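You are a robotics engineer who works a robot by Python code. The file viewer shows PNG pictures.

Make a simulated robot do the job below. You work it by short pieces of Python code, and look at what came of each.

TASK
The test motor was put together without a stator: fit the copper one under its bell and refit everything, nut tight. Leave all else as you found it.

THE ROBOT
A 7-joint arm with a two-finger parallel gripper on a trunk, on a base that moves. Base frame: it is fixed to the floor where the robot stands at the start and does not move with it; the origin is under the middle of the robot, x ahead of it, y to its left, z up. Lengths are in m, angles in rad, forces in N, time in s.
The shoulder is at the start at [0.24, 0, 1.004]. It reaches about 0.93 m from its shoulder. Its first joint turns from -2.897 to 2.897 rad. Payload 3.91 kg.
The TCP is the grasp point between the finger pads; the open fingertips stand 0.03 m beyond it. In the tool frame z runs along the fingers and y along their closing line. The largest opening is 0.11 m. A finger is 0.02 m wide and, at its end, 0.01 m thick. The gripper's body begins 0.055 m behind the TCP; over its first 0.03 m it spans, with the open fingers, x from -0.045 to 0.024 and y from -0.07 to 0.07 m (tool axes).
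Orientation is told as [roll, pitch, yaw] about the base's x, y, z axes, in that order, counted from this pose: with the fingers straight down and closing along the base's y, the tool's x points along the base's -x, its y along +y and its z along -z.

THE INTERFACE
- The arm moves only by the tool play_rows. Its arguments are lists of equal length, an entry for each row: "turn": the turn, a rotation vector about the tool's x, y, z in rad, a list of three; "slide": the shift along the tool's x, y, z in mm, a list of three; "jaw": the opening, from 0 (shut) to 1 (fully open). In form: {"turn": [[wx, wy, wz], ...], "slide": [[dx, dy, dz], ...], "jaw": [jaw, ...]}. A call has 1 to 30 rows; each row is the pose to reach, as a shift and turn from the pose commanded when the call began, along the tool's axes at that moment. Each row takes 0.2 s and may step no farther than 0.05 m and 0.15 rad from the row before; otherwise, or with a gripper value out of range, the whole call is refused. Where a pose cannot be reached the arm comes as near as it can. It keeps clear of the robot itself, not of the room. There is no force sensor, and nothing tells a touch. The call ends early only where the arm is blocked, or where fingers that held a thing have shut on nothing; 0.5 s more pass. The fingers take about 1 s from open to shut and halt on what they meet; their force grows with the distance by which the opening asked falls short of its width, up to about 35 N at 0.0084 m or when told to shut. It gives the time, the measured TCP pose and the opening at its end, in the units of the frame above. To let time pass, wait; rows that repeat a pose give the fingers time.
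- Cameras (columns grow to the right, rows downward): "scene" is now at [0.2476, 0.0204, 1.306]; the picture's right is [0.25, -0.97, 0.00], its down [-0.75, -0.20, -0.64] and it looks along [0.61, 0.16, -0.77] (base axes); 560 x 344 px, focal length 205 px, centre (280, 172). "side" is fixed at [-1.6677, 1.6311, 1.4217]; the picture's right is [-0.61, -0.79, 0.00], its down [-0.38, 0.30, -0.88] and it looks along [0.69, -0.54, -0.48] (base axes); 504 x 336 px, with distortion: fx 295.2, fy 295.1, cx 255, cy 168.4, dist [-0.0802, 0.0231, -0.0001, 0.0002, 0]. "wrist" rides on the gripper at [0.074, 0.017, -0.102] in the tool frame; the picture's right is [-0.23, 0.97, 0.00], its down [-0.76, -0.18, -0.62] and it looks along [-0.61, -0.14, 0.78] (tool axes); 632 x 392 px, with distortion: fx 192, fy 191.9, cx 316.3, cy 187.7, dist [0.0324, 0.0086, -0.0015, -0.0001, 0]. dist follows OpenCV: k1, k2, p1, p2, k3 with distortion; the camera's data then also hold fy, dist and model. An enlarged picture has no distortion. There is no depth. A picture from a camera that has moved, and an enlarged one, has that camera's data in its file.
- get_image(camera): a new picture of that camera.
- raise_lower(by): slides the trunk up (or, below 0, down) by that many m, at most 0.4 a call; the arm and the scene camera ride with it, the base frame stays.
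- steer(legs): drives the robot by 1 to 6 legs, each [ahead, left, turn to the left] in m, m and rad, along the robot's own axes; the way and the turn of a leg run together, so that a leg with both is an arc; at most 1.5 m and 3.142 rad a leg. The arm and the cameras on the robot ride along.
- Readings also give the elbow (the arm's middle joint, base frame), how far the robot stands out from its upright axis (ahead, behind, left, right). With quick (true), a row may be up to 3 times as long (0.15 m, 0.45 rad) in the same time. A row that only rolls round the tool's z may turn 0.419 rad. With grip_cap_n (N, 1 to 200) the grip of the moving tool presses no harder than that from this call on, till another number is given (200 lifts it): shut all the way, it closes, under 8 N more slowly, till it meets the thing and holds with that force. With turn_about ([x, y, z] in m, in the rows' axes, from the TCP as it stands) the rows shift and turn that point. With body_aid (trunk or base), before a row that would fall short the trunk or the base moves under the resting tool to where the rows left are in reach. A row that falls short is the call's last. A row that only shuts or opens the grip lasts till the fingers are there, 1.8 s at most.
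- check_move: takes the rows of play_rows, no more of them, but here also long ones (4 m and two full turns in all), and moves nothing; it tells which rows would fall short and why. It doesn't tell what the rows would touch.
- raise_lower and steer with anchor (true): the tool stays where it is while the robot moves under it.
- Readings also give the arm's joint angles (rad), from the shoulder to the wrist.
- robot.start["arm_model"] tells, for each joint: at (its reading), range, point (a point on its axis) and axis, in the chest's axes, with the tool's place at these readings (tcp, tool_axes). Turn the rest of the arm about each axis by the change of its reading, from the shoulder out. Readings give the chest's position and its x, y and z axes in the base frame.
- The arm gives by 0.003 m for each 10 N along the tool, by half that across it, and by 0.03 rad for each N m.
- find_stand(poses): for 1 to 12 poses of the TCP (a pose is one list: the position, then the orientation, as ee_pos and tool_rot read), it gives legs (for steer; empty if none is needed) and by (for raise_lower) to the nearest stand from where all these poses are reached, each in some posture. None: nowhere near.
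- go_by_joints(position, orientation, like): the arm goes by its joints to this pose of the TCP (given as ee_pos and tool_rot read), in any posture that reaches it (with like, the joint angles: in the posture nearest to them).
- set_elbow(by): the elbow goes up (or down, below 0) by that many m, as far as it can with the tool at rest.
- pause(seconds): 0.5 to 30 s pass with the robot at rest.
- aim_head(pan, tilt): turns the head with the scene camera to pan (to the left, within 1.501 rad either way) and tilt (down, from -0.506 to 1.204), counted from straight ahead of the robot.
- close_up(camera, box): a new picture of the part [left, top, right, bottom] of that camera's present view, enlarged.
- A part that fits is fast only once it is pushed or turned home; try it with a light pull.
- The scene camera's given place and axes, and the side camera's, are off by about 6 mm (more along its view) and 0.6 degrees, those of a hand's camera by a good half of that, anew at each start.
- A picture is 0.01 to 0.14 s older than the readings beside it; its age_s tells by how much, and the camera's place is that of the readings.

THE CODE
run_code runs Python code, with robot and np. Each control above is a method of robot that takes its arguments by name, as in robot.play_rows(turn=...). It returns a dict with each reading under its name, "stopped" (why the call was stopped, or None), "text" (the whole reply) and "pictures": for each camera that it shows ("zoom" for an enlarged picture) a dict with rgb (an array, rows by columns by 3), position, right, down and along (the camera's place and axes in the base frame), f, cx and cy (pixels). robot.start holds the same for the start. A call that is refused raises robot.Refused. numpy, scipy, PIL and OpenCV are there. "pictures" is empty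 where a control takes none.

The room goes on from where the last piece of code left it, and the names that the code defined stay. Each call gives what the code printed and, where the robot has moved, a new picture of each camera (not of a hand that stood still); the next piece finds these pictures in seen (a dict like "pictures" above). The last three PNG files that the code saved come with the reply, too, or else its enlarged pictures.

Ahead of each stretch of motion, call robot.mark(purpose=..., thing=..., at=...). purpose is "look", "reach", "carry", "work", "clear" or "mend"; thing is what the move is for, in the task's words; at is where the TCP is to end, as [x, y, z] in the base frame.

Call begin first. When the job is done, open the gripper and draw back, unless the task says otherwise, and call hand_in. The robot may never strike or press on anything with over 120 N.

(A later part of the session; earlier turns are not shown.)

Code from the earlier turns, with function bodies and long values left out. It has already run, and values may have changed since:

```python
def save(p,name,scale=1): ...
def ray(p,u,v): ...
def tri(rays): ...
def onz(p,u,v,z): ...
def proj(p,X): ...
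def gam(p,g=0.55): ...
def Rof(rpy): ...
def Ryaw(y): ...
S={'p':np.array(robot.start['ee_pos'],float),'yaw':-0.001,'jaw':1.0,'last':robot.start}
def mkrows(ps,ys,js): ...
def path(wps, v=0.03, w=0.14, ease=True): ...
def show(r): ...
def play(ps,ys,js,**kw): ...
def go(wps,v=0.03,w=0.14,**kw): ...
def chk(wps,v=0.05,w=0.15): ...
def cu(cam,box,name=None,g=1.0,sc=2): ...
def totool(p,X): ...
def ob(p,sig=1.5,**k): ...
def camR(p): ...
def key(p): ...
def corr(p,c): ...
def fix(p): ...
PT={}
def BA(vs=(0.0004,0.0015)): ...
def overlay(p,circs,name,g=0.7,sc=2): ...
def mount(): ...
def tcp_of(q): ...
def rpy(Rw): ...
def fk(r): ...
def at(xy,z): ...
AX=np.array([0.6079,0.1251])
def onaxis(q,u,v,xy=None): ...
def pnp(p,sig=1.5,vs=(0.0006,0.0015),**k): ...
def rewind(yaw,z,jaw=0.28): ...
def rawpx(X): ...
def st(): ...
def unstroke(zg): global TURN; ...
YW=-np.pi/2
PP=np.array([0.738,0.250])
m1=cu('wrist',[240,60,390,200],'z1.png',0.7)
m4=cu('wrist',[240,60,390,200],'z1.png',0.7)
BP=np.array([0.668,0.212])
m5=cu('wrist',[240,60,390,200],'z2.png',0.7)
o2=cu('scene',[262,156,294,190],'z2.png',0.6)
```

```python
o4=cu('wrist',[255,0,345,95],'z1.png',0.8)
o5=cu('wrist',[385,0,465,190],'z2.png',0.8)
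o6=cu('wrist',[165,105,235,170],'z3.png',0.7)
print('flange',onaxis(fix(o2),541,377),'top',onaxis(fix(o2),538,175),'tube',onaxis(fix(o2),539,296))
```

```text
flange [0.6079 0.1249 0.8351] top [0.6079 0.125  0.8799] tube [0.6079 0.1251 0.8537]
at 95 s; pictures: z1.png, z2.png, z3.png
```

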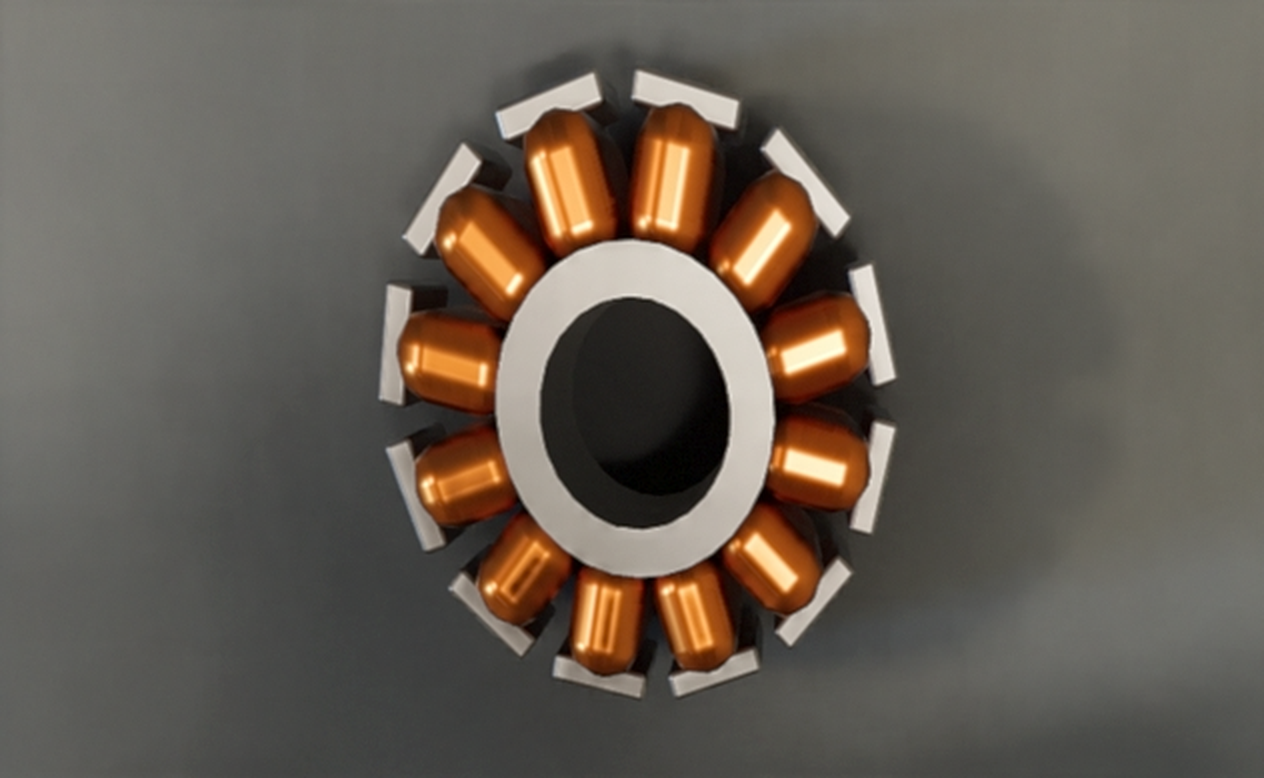

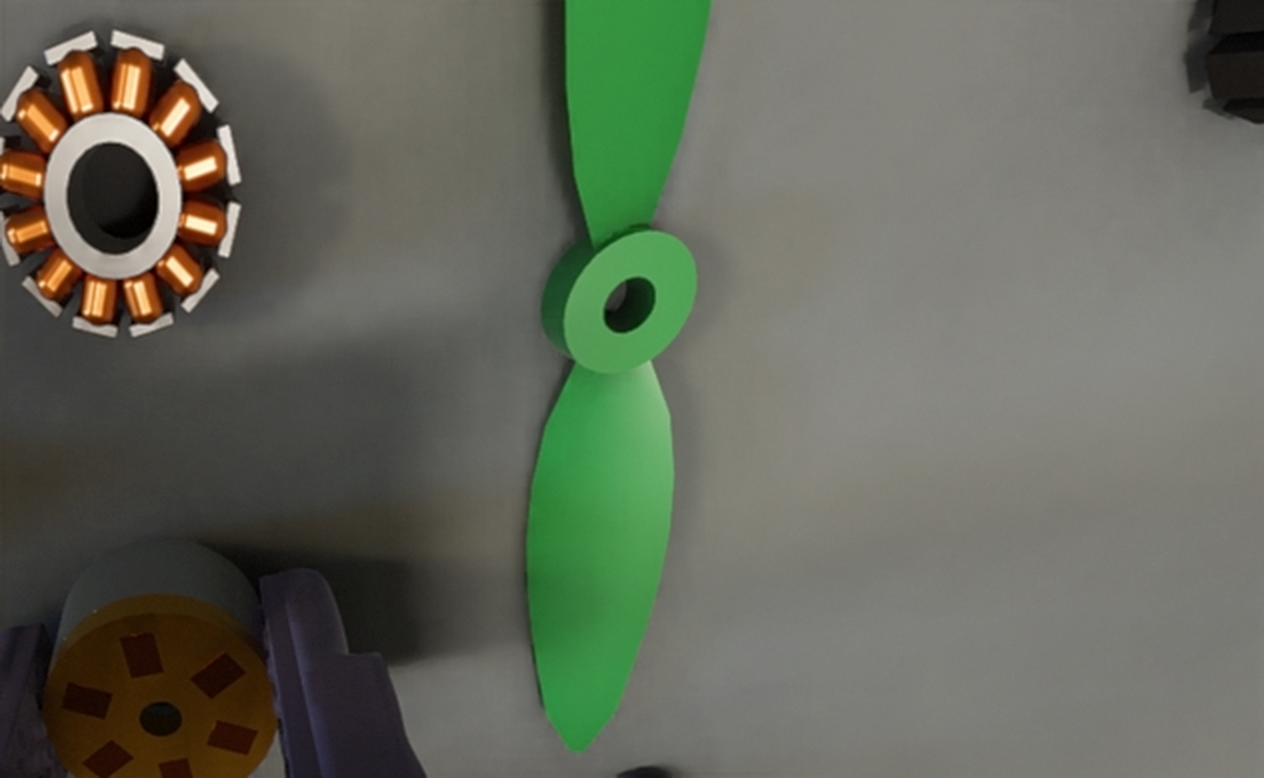

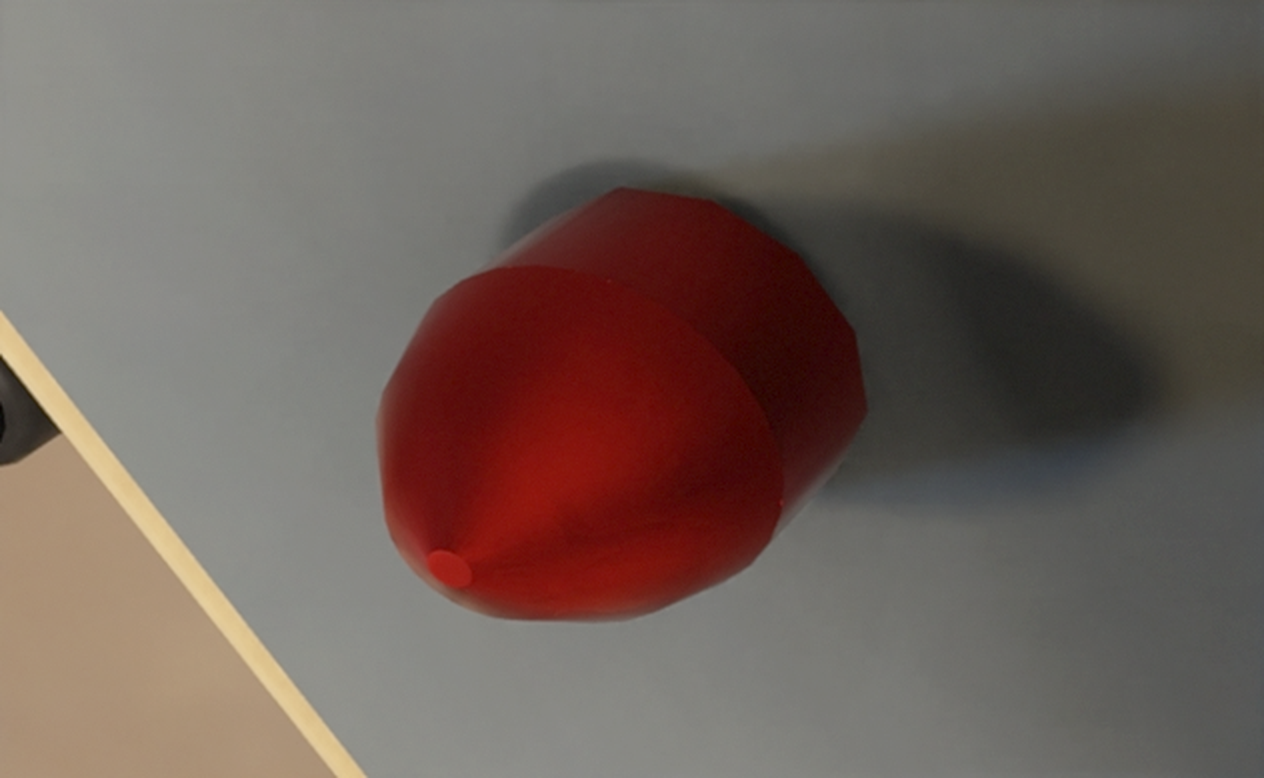

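```python
def circ(P):
    P=np.array(P)[:,:2];A=np.c_[2*P,np.ones(len(P))];s=np.linalg.lstsq(A,(P**2).sum(1),rcond=None)[0];return s[:2],np.sqrt(s[2]+s[:2]@s[:2])
q=fix(o4)
c,rad=circ([onz(q,u/2,v/2,0.8232) for u,v in ((496,410),(775,408),(632,239),(640,577))]);print(c,rad)
print(circ([onz(q,u/2,v/2,0.8232) for u,v in ((540,412),(730,412),(633,297),(638,528))]))
cor=[(496,113),(595,72),(637,70),(741,102),(779,129),(850,219),(871,263),(896,378),(895,426),(870,533),(388,286),(379,401),(387,448),(424,551)]
P=np.array([onz(q,u/2,v/2,0.8212)[:2] for u,v in cor]);c2_,r2_=circ(P);print(c2_,r2_)
M=(P[0::2]+P[1::2])/2-c2_;an=np.arctan2(M[:,1],M[:,0]);print(np.degrees(an),np.linalg.norm(M,axis=1))
t0=np.angle(np.mean(np.exp(12j*an)))/12;print('tooth',np.degrees(t0))
print('hub',onz(fix(o5),630/2,304/2,0.8142),'tip',onz(fix(o5),578/2,751/2,0.8105),'nut',onz(fix(o6),450/2,569/2,0.833))
ST=(c+np.array([0.6779,0.276]))/2;YS=YW+t0;print(ST,YS)
robot.mark(purpose='clear',thing='bell',at=at(BP,0.865))
r=play([np.array(at(BP,0.834))]*2,[YW]*2,[0,0.46]);st()
o7=cu('wrist',[230,0,400,205])
r=go([(at(BP,0.864),YW,0.46,0.016)])
robot.mark(purpose='reach',thing='copper stator',at=at(ST,0.8325))
r=go([(at(BP+[0.002,0.015],0.868),YW+0.3*t0,0.46,0.02),(at(ST-[0.001,0.006],0.865),YS,0.42,0.02),(at(ST,0.855),YS,0.42,0.012),(at(ST,0.8325),YS,0.42,0.008)]);st()
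p1=cu('wrist',[280,120,345,195],'z1.png',0.7)
p2=cu('scene',[225,135,275,180],'z2.png',0.7)
```

```text
[0.678  0.2774] 0.007556296044095978
(array([0.678 , 0.2774]), np.float64(0.005159549721756735))
[0.678  0.2774] 0.014216337015804294
[  94.1372   63.9541   33.9871    4.4302  -25.2953  154.4754 -175.9722] [0.0139 0.014  0.014  0.014  0.0139 0.014  0.014 ]
tooth 4.245133731318621
hub [0.7388 0.252  0.8142] tip [0.7391 0.1759 0.8105] nut [0.601  0.2465 0.833 ]
[0.678  0.2767] -1.4967047659959143
t 96.1 ee [0.6682 0.2107 0.8353] d(mm) [ 0.2 -1.3  1.3] rot [-0.001  0.001 -1.569] yawcmd -1.571 (-1.571) w 0.0507 q [ 0.487  1.653 -1.534  1.887 -1.48   1.578 -0.171] stop None
fk [0.6677 0.2116 0.8356] d [-0.26 -0.36  1.59] tilt 0.0
t 96.9 ee [0.6671 0.2127 0.8641] d(mm) [-0.9  0.7  0.1] rot [-0.001  0.001 -1.569] yawcmd -1.571 (-1.571) w 0.0507 q [ 0.487  1.689 -1.487  1.876 -1.429  1.613 -0.175] stop None
t 98.7 ee [0.6767 0.2768 0.8335] d(mm) [-1.3  0.1  1. ] rot [ 0.002  0.002 -1.496] yawcmd -1.497 (-1.497) w 0.0478 q [ 0.307  1.648 -1.548  1.737 -1.492  1.58  -0.211] stop None
fk [0.6772 0.2757 0.8335] d [-0.78 -0.98  0.98] tilt 0.0
at 99 s; pictures: scene, wrist, side, z1.png, z2.png
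```

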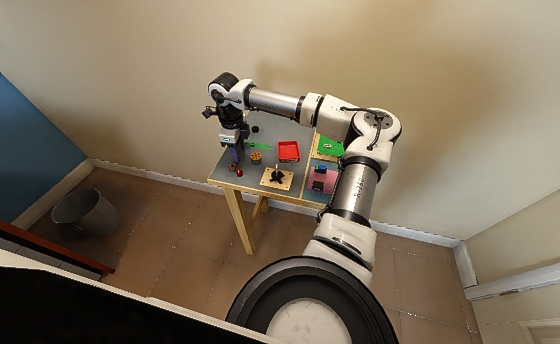

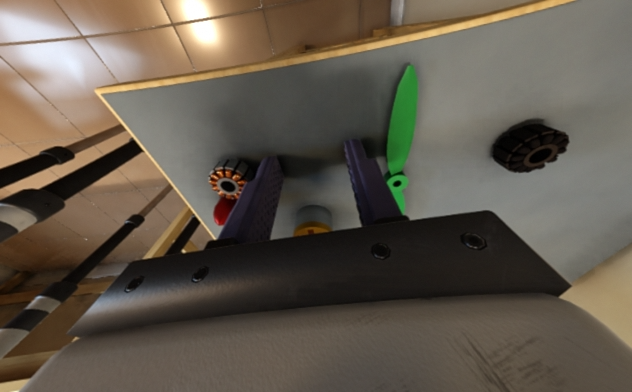

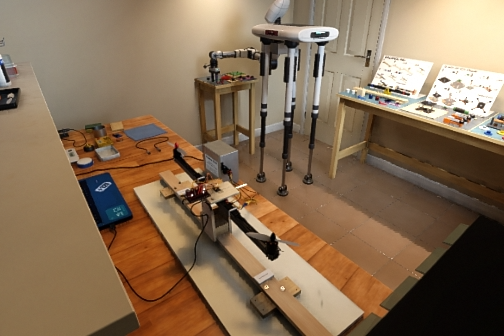

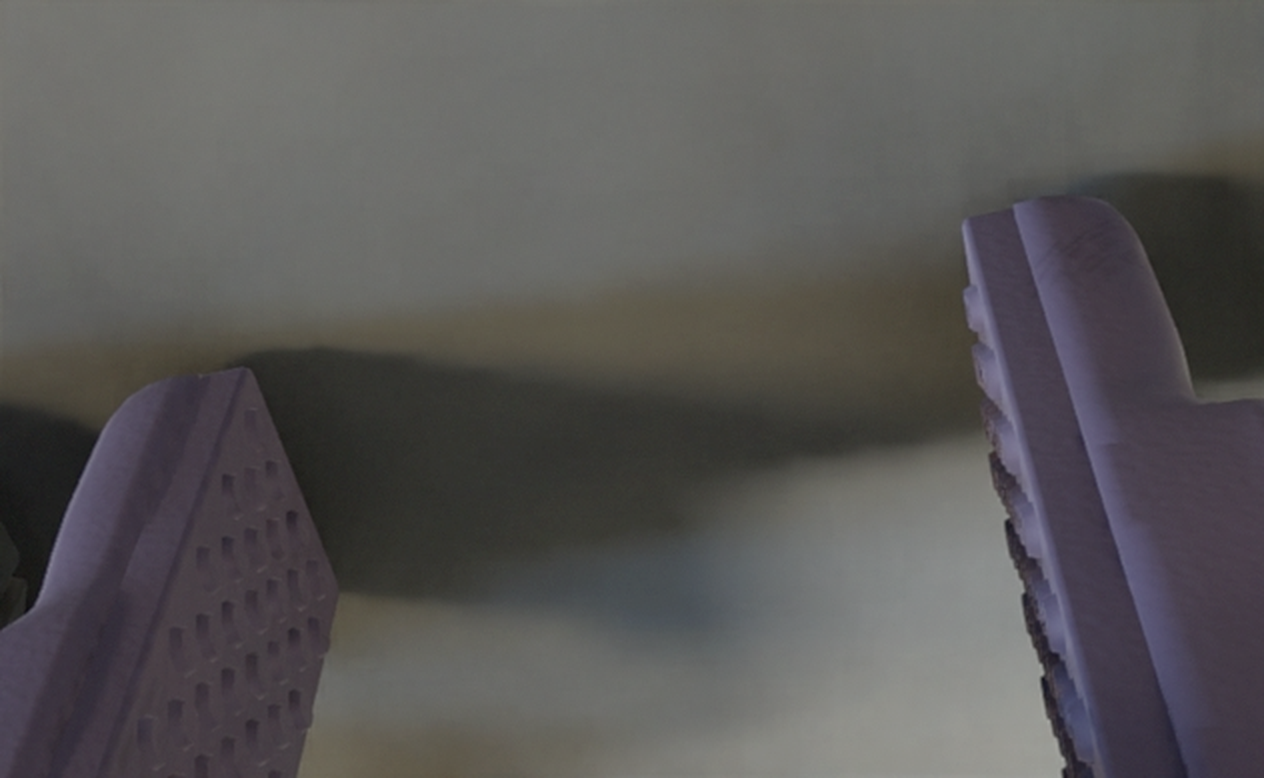

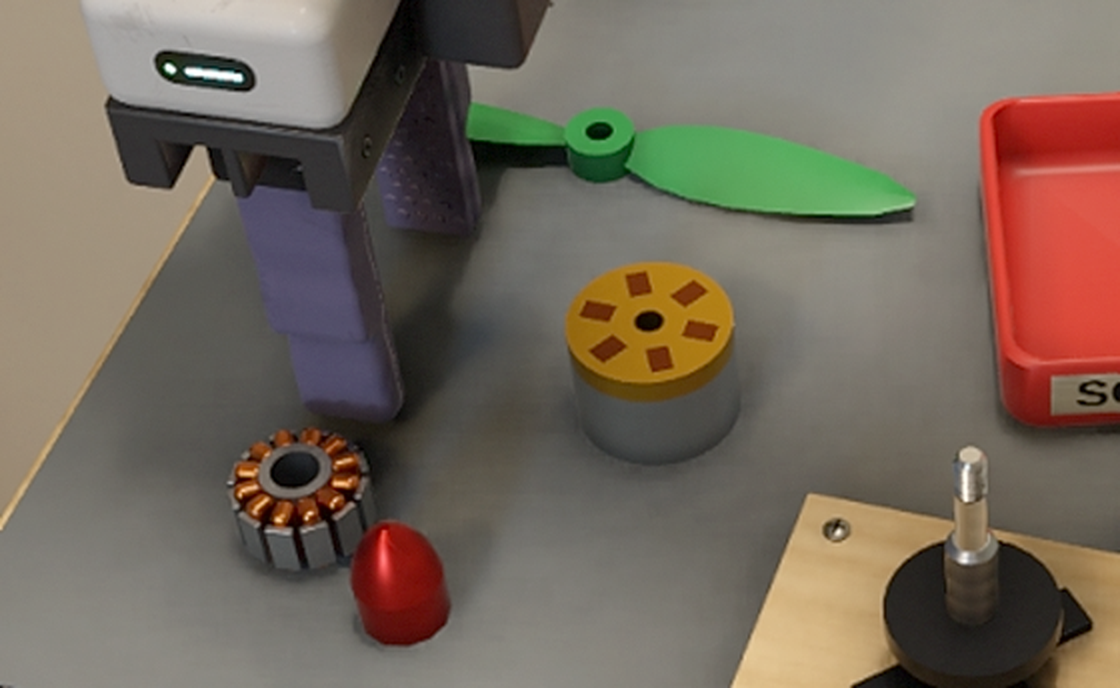

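```python
save(gam(o7,0.8),'z1.png',2)
p3=cu('wrist',[195,145,265,230],'z2.png',0.7)
p4=cu('scene',[222,155,250,182],'z3.png',0.7)
print(onz(fix(p2),295/2,468/2,0.8235))
```

```text
[0.6174 0.2729 0.8235]
at 99 s; pictures: z1.png, z2.png, z3.png
```

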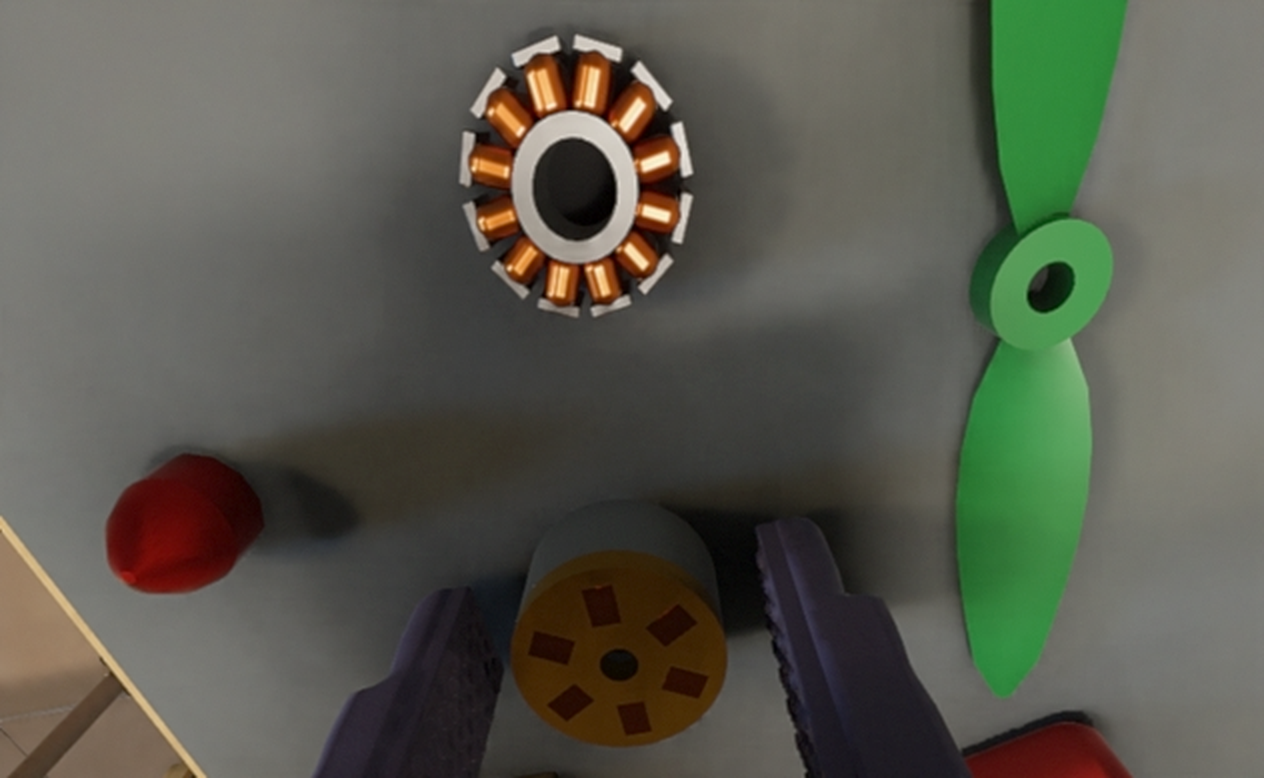

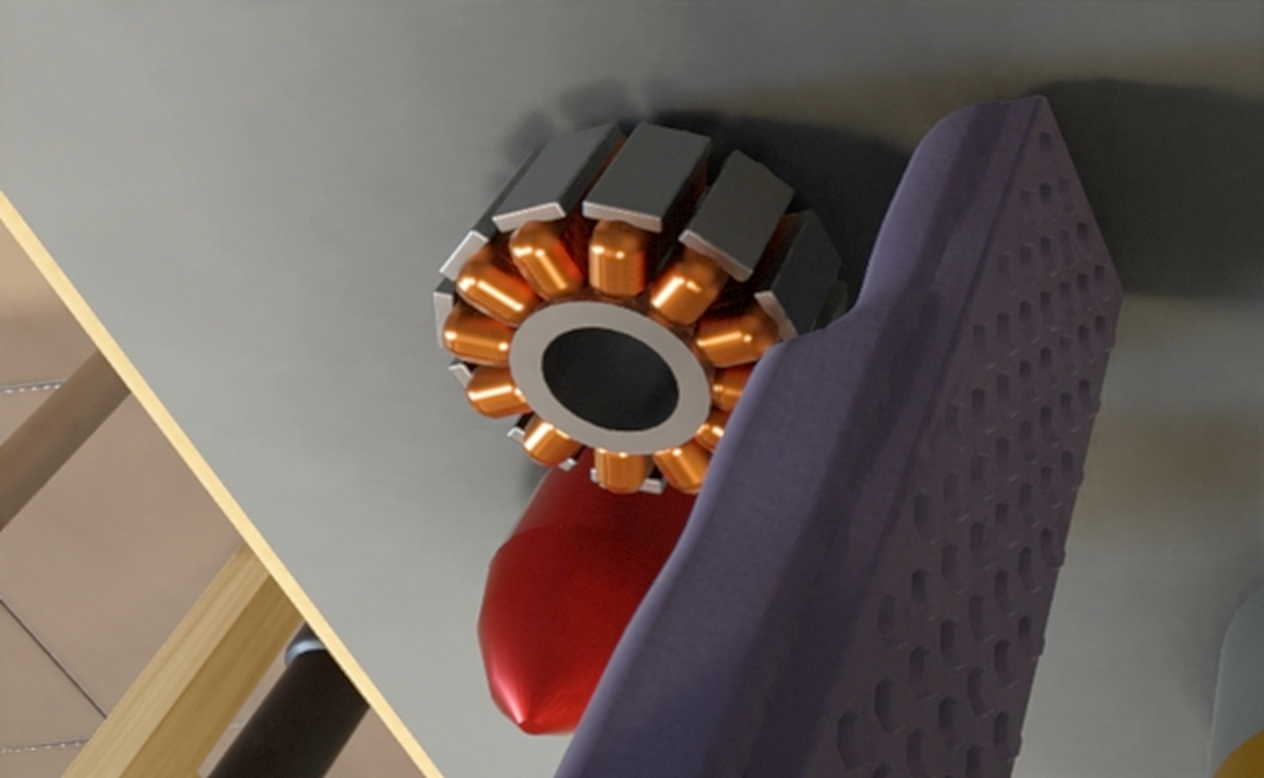

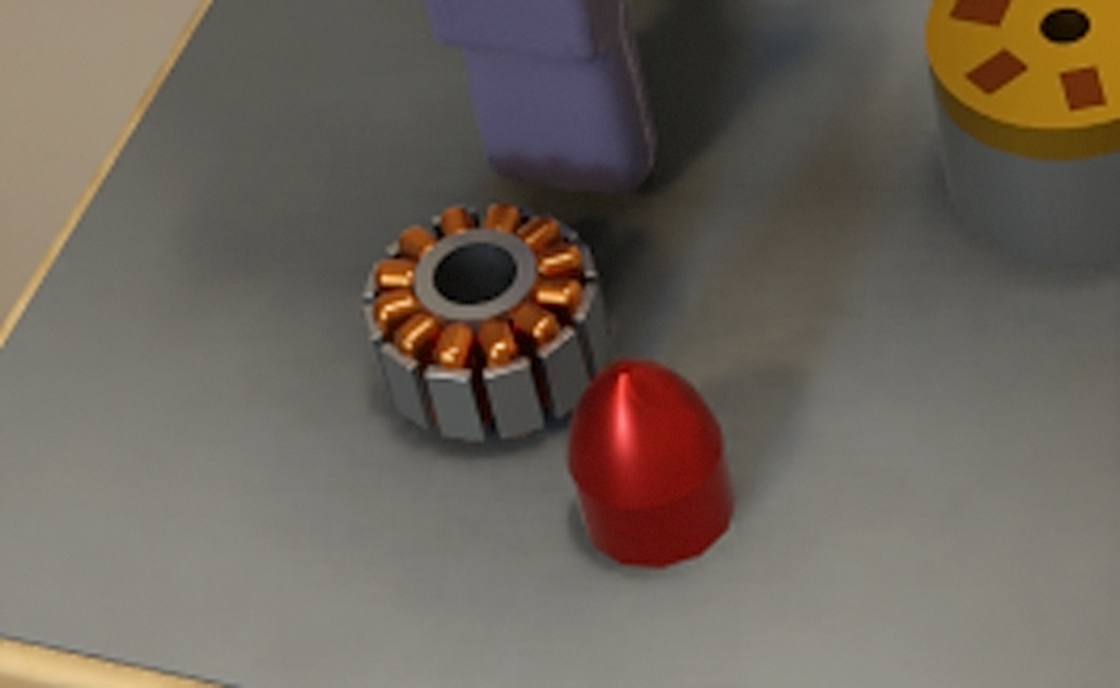

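```python
q=fix(p3)
cs=onz(q,610/2,378/2,0.8232);print(cs,onz(fix(p4),475/2,273/2,0.8235),tri([ray(q,610/2,378/2),ray(fix(p4),475/2,273/2)]),'nut',tri([ray(q,523/2,728/2),ray(fix(p4),625/2,371/2)]))
cor=[(494,218),(557,202),(584,202),(660,219),(687,230),(752,271)]
P=np.array([onz(q,u/2,v/2,0.8212)[:2] for u,v in cor]);M=(P[0::2]+P[1::2])/2-cs[:2];an=np.arctan2(M[:,1],M[:,0]);print(np.degrees(an),np.linalg.norm(M,axis=1))
t0=np.angle(np.mean(np.exp(12j*an)))/12;YS=YW+t0
ST=(cs[:2]+np.array([0.6175,0.274]))/2;print(ST,YS)
robot.mark(purpose='mend',thing='copper stator',at=at(ST,0.8325))
p0=S['p'][:2].copy()
r=go([(at(p0,0.858),S['yaw'],0.42,0.015),(at(p0-[0.012,0],0.866),S['yaw'],0.42,0.02),(at(ST+[0.006,0],0.866),YS,0.42,0.022),(at(ST,0.858),YS,0.42,0.01)]);st()
p5=cu('wrist',[270,110,355,195],'z1.png',0.7)
```

```text
[0.6162 0.2724 0.8232] [0.617  0.2728 0.8235] (array([0.6167, 0.2727, 0.8238]), [0.00010460674005675742, 0.0001046067400568252]) nut (array([0.5996, 0.2445, 0.8329]), [0.00010585406933156364, 0.00010585406933145085])
[93.2046 64.8585 36.432 ] [0.0146 0.0148 0.015 ]
[0.6169 0.2732] -1.4864577939834152
t 100.3 ee [0.6169 0.2725 0.8588] d(mm) [ 0.  -0.7  0.8] rot [ 0.005  0.002 -1.49 ] yawcmd -1.486 (-1.486) w 0.0478 q [ 0.346  1.691 -1.497  1.932 -1.438  1.593 -0.059] stop None
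fk [0.6155 0.2722 0.8586] d [-1.32 -1.    0.65] tilt 0.0
at 100 s; pictures: scene, wrist, side, z1.png
```

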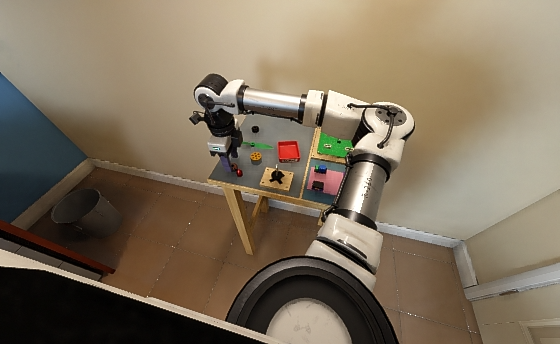

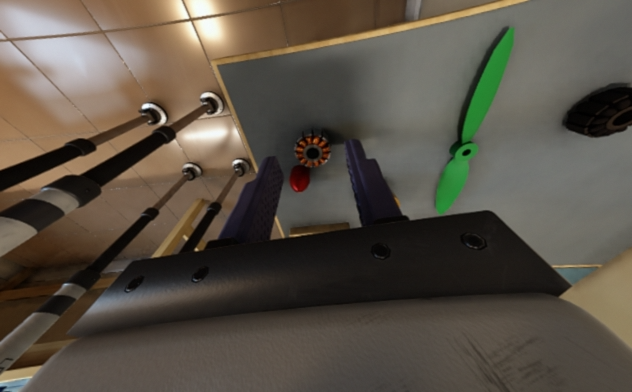

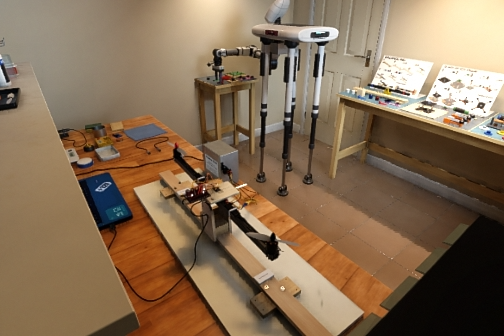

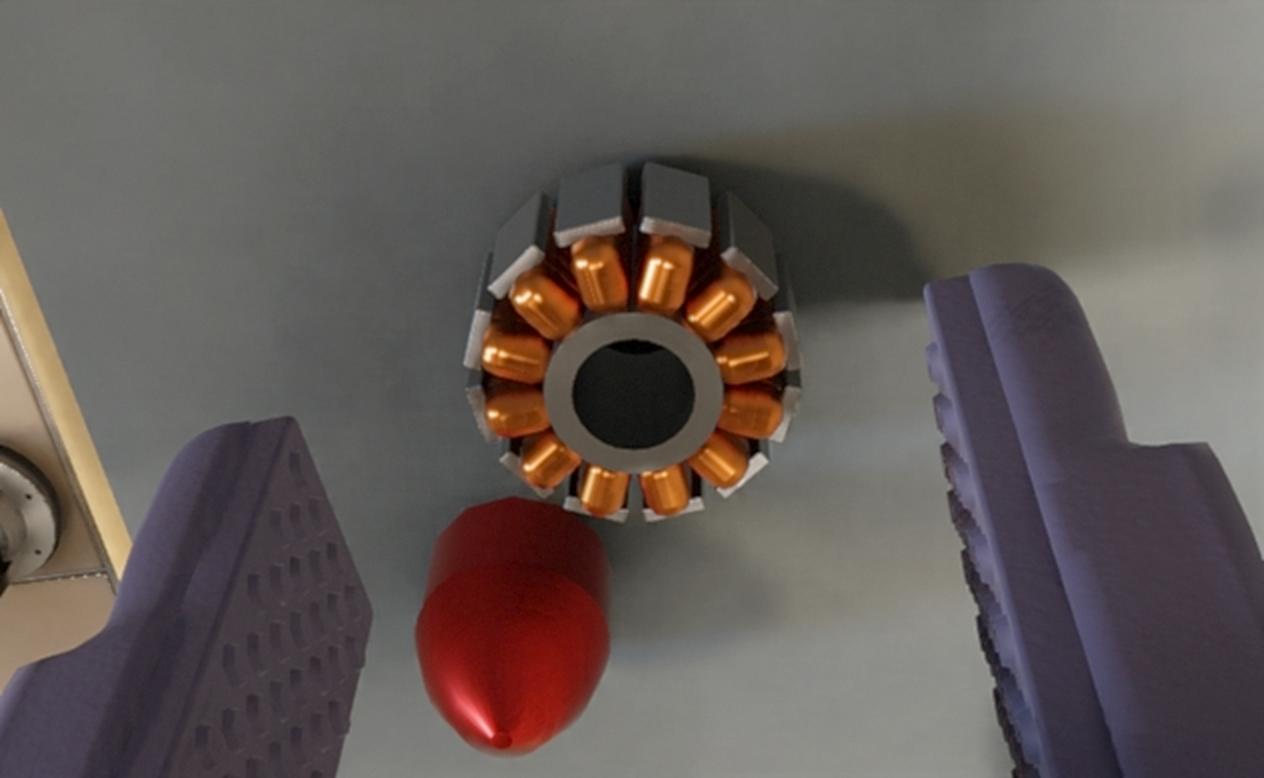

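```python
def intool(p,u,v,zt):
    o,R=mount();d=R@np.array([(u/2-p['cx'])/p['f'],(v/2-p['cy'])/p['f'],1]);return o+d*(zt-o[2])/d[2]
print(intool(p5,633,394,0.8585-0.8235),intool(p5,501,741,0.8585-0.833),onz(fix(p5),633/2,394/2,0.8235))
robot.mark(purpose='reach',thing='copper stator',at=at(ST,0.832))
r=go([(at(ST,0.832),YS,0.38,0.009)]);st()
p6=cu('wrist',[280,120,345,195],'z1.png',0.7)
r=play([S['p']],[YS],[0.0]);zs=st()[2]
p7=cu('wrist',[280,120,345,195],'z2.png',0.7)
```

```text
[ 0.0001 -0.0001  0.035 ] [-0.0264 -0.0186  0.0255] [0.6152 0.2731 0.8235]
t 101.7 ee [0.6155 0.2726 0.8314] d(mm) [-1.4 -0.6 -0.6] rot [ 0.     0.002 -1.486] yawcmd -1.486 (-1.486) w 0.0405 q [ 0.344  1.66  -1.545  1.936 -1.478  1.562 -0.065] stop None
fk [0.6158 0.2722 0.832 ] d [-1.03 -1.04  0.05] tilt 0.0
t 102.3 ee [0.6156 0.2726 0.8313] d(mm) [-1.3 -0.6 -0.7] rot [ 0.     0.002 -1.486] yawcmd -1.486 (-1.486) w 0.0275 q [ 0.344  1.658 -1.545  1.936 -1.478  1.562 -0.065] stop None
fk [0.6155 0.2723 0.8315] d [-1.35 -0.92 -0.48] tilt 0.0
at 102 s; pictures: scene, wrist, side, z1.png, z2.png
```

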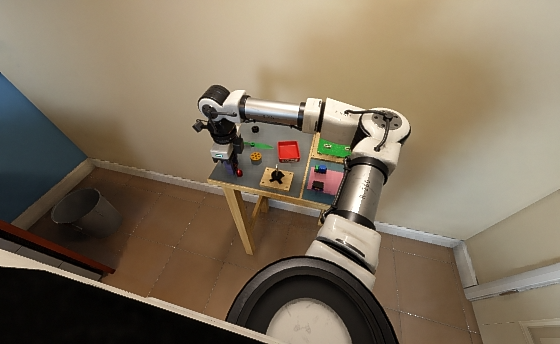

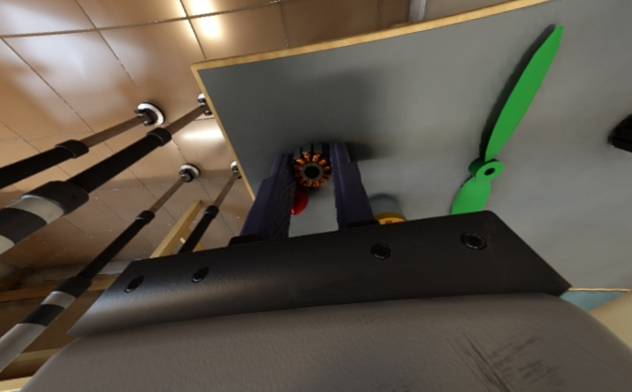

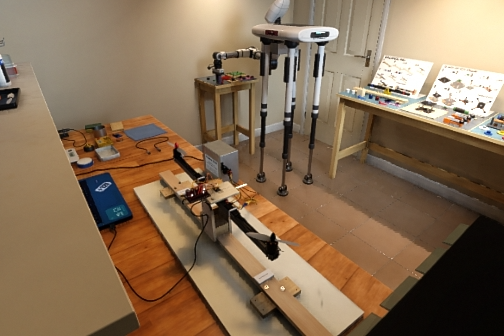

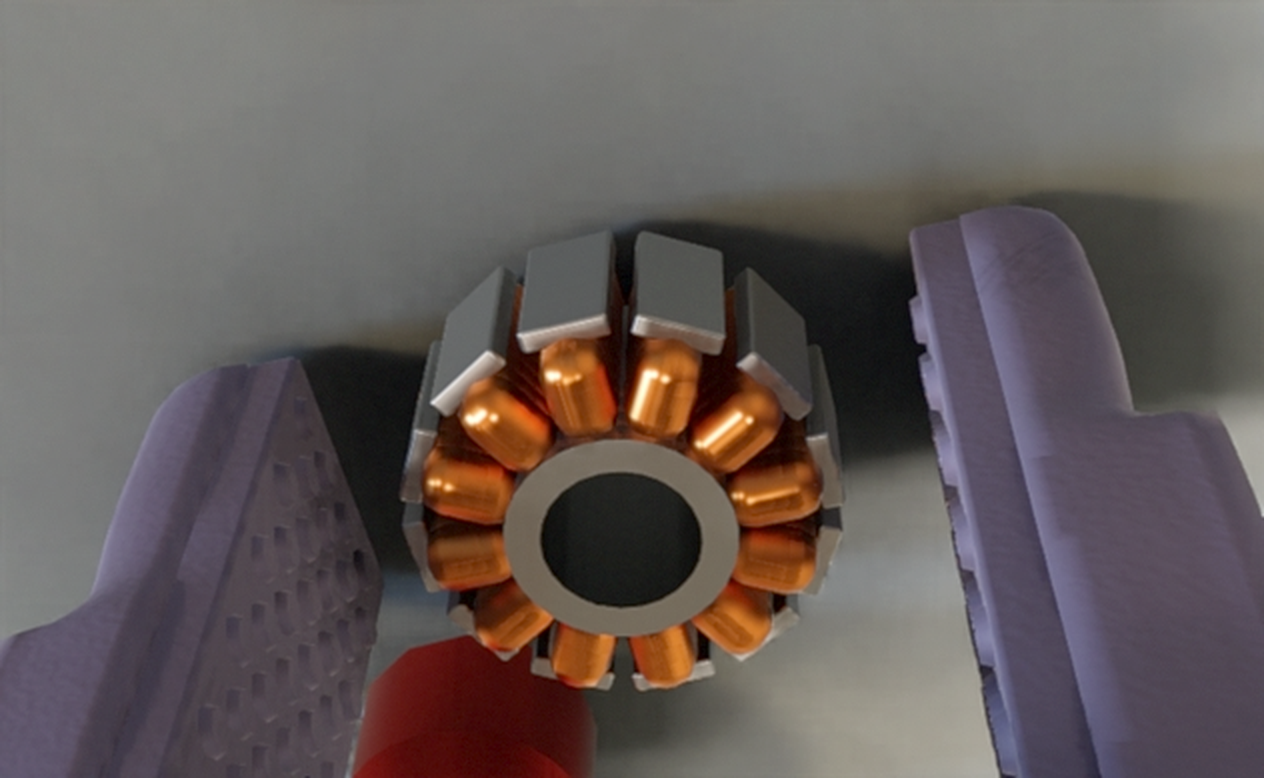

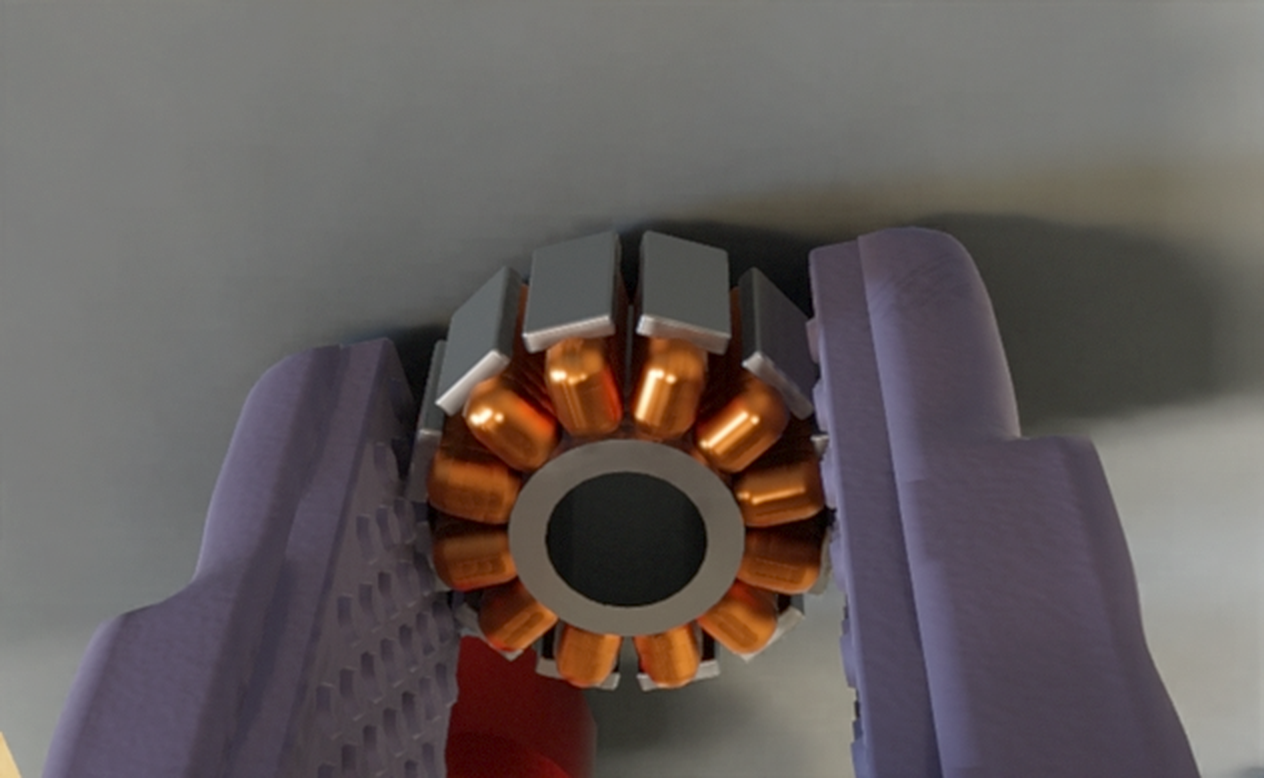

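```python
print(intool(p7,626,538,0.0085))
robot.mark(purpose='carry',thing='copper stator',at=at(AX,0.861))
r=go([(at(ST,0.875),YS,0,0.018),(at(ST-[0.002,0.03],0.915),YS,0),(at(AX+[0,0.015],0.922),YW,0),(at(AX,0.918),YW,0,0.012),(at(AX,0.911),YW,0,0.005)]);st()
q1=cu('wrist',[240,60,390,200],'z1.png',0.7)
q2=cu('wrist',[280,120,345,195],'z2.png',0.7)
q3=cu('side',[221,64,247,86],'z3.png',0.7)
```

```text
[ 0.0003 -0.      0.0085]
t 105.0 ee [0.6086 0.1247 0.911 ] d(mm) [ 0.7 -0.4  0. ] rot [ 0.002  0.003 -1.565] yawcmd -1.571 (-1.571) w 0.0275 q [ 0.764  1.696 -1.319  2.152 -1.326  1.705 -0.157] stop None
fk [0.6069 0.1246 0.911 ] d [-1.02 -0.48  0.02] tilt -0.0001
at 105 s; pictures: scene, wrist, side, z1.png, z2.png, z3.png
```

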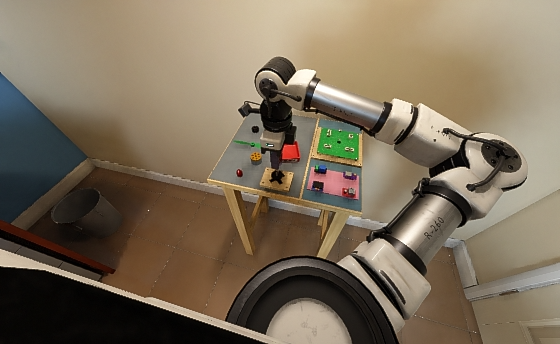

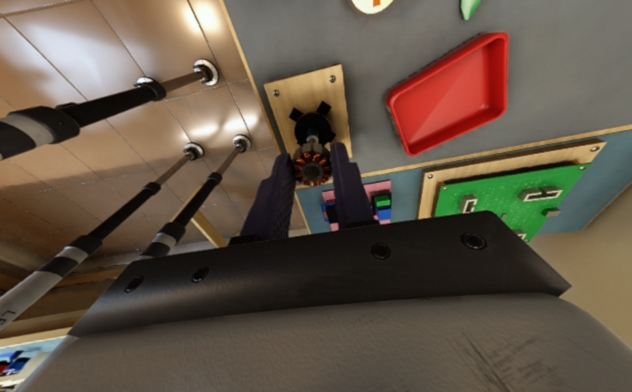

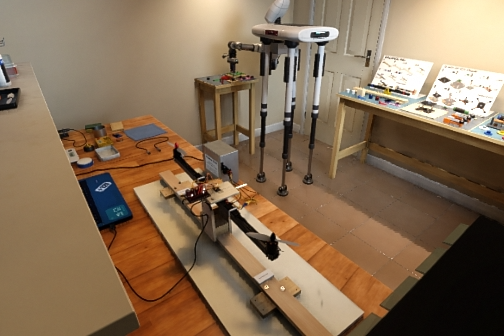

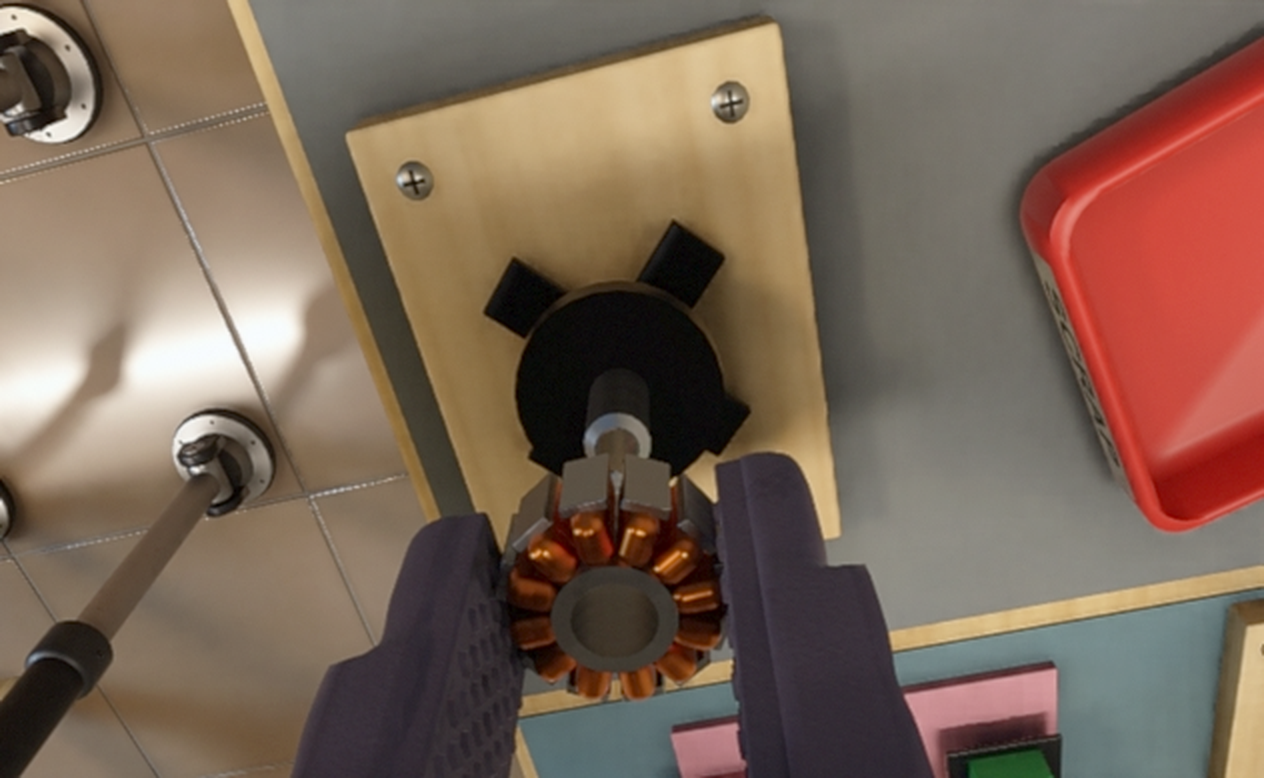

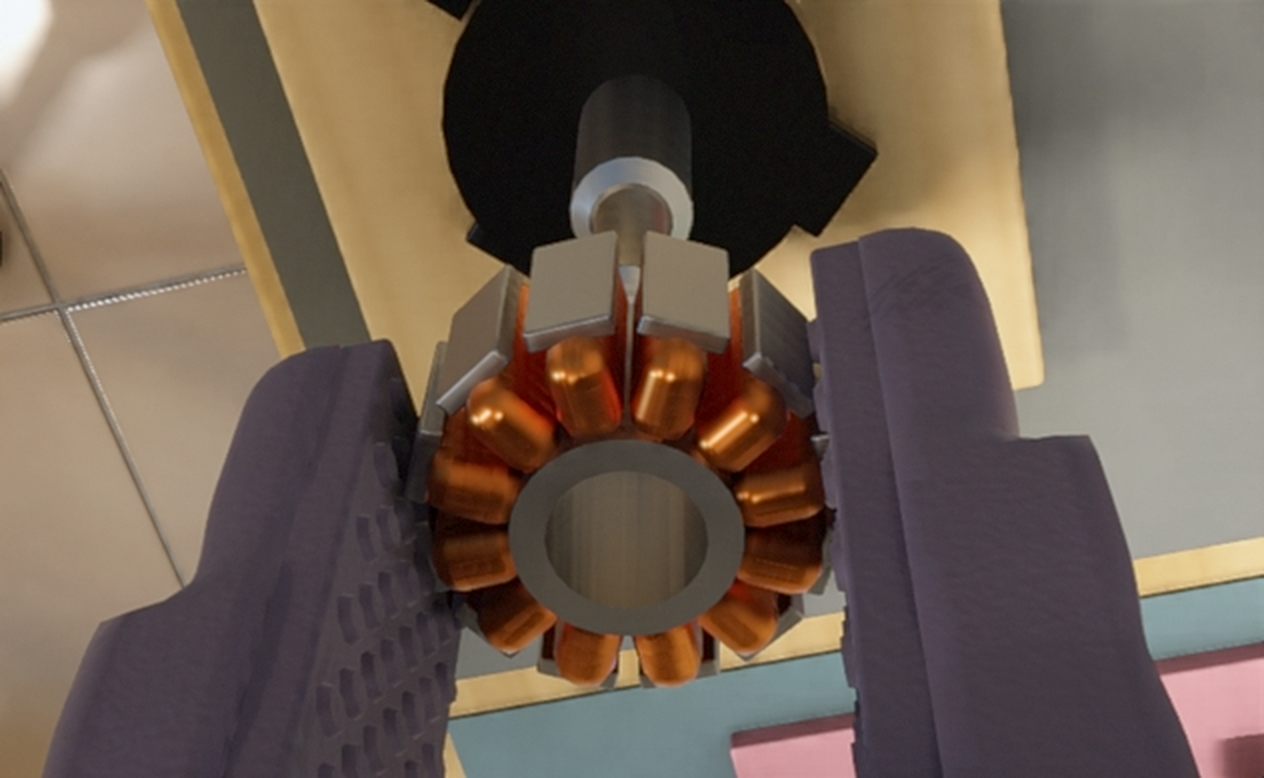

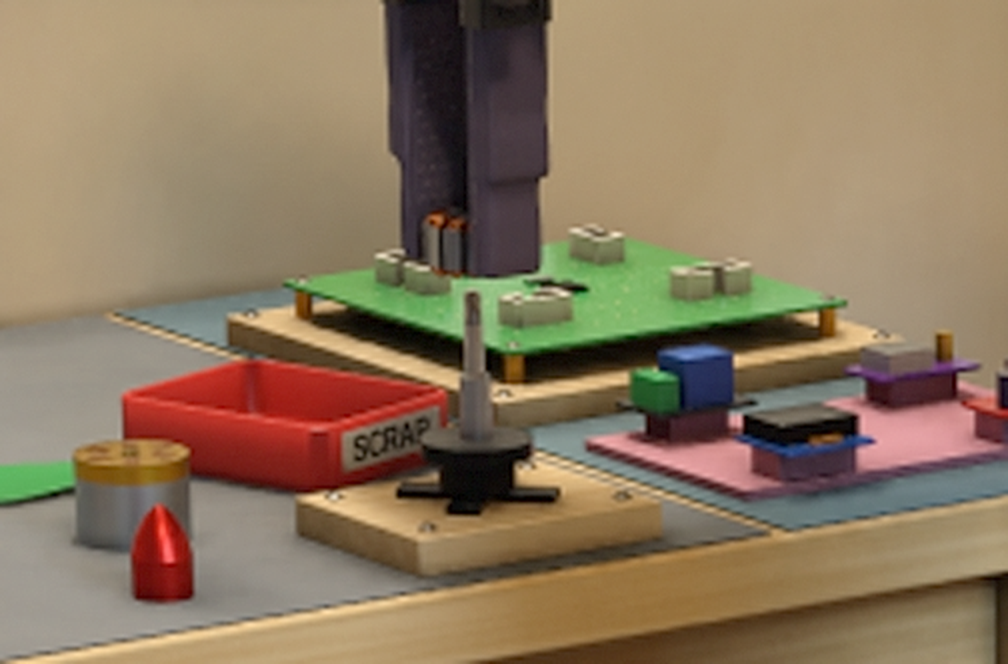

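```python
t,Rw=pnp(q1,FL=(414,182),BL=(730,103))
e=(t+Rw@np.array([0.0003,0,0.0266]))[:2]-AX;print('err',e*1000)
assert np.linalg.norm(e)<0.0018
XY=AX-0.6*e
r=go([(at(XY,0.884),YW,0,0.006),(at(XY,0.8625),YW,0,0.003)]);st()
q4=cu('wrist',[240,60,390,200],'z1.png',0.7)
q5=cu('wrist',[280,120,345,195],'z2.png',0.7)
q6=cu('side',[221,64,247,86],'z3.png',0.7)
```

```text
tcp [0.6085 0.1248 0.9113] d [ 0.62 -0.35  0.25] [ 0.001   0.0015 -1.5651] res 0.42
err [ 0.6471 -0.0065]
t 107.6 ee [0.6071 0.1253 0.8631] d(mm) [-0.4  0.2  0.6] rot [ 0.002  0.003 -1.565] yawcmd -1.571 (-1.571) w 0.0275 q [ 0.771  1.642 -1.424  2.189 -1.428  1.646 -0.148] stop None
fk [0.6061 0.1247 0.8628] d [-1.43 -0.43  0.33] tilt -0.0001
at 108 s; pictures: scene, wrist, side, z1.png, z2.png, z3.png
```

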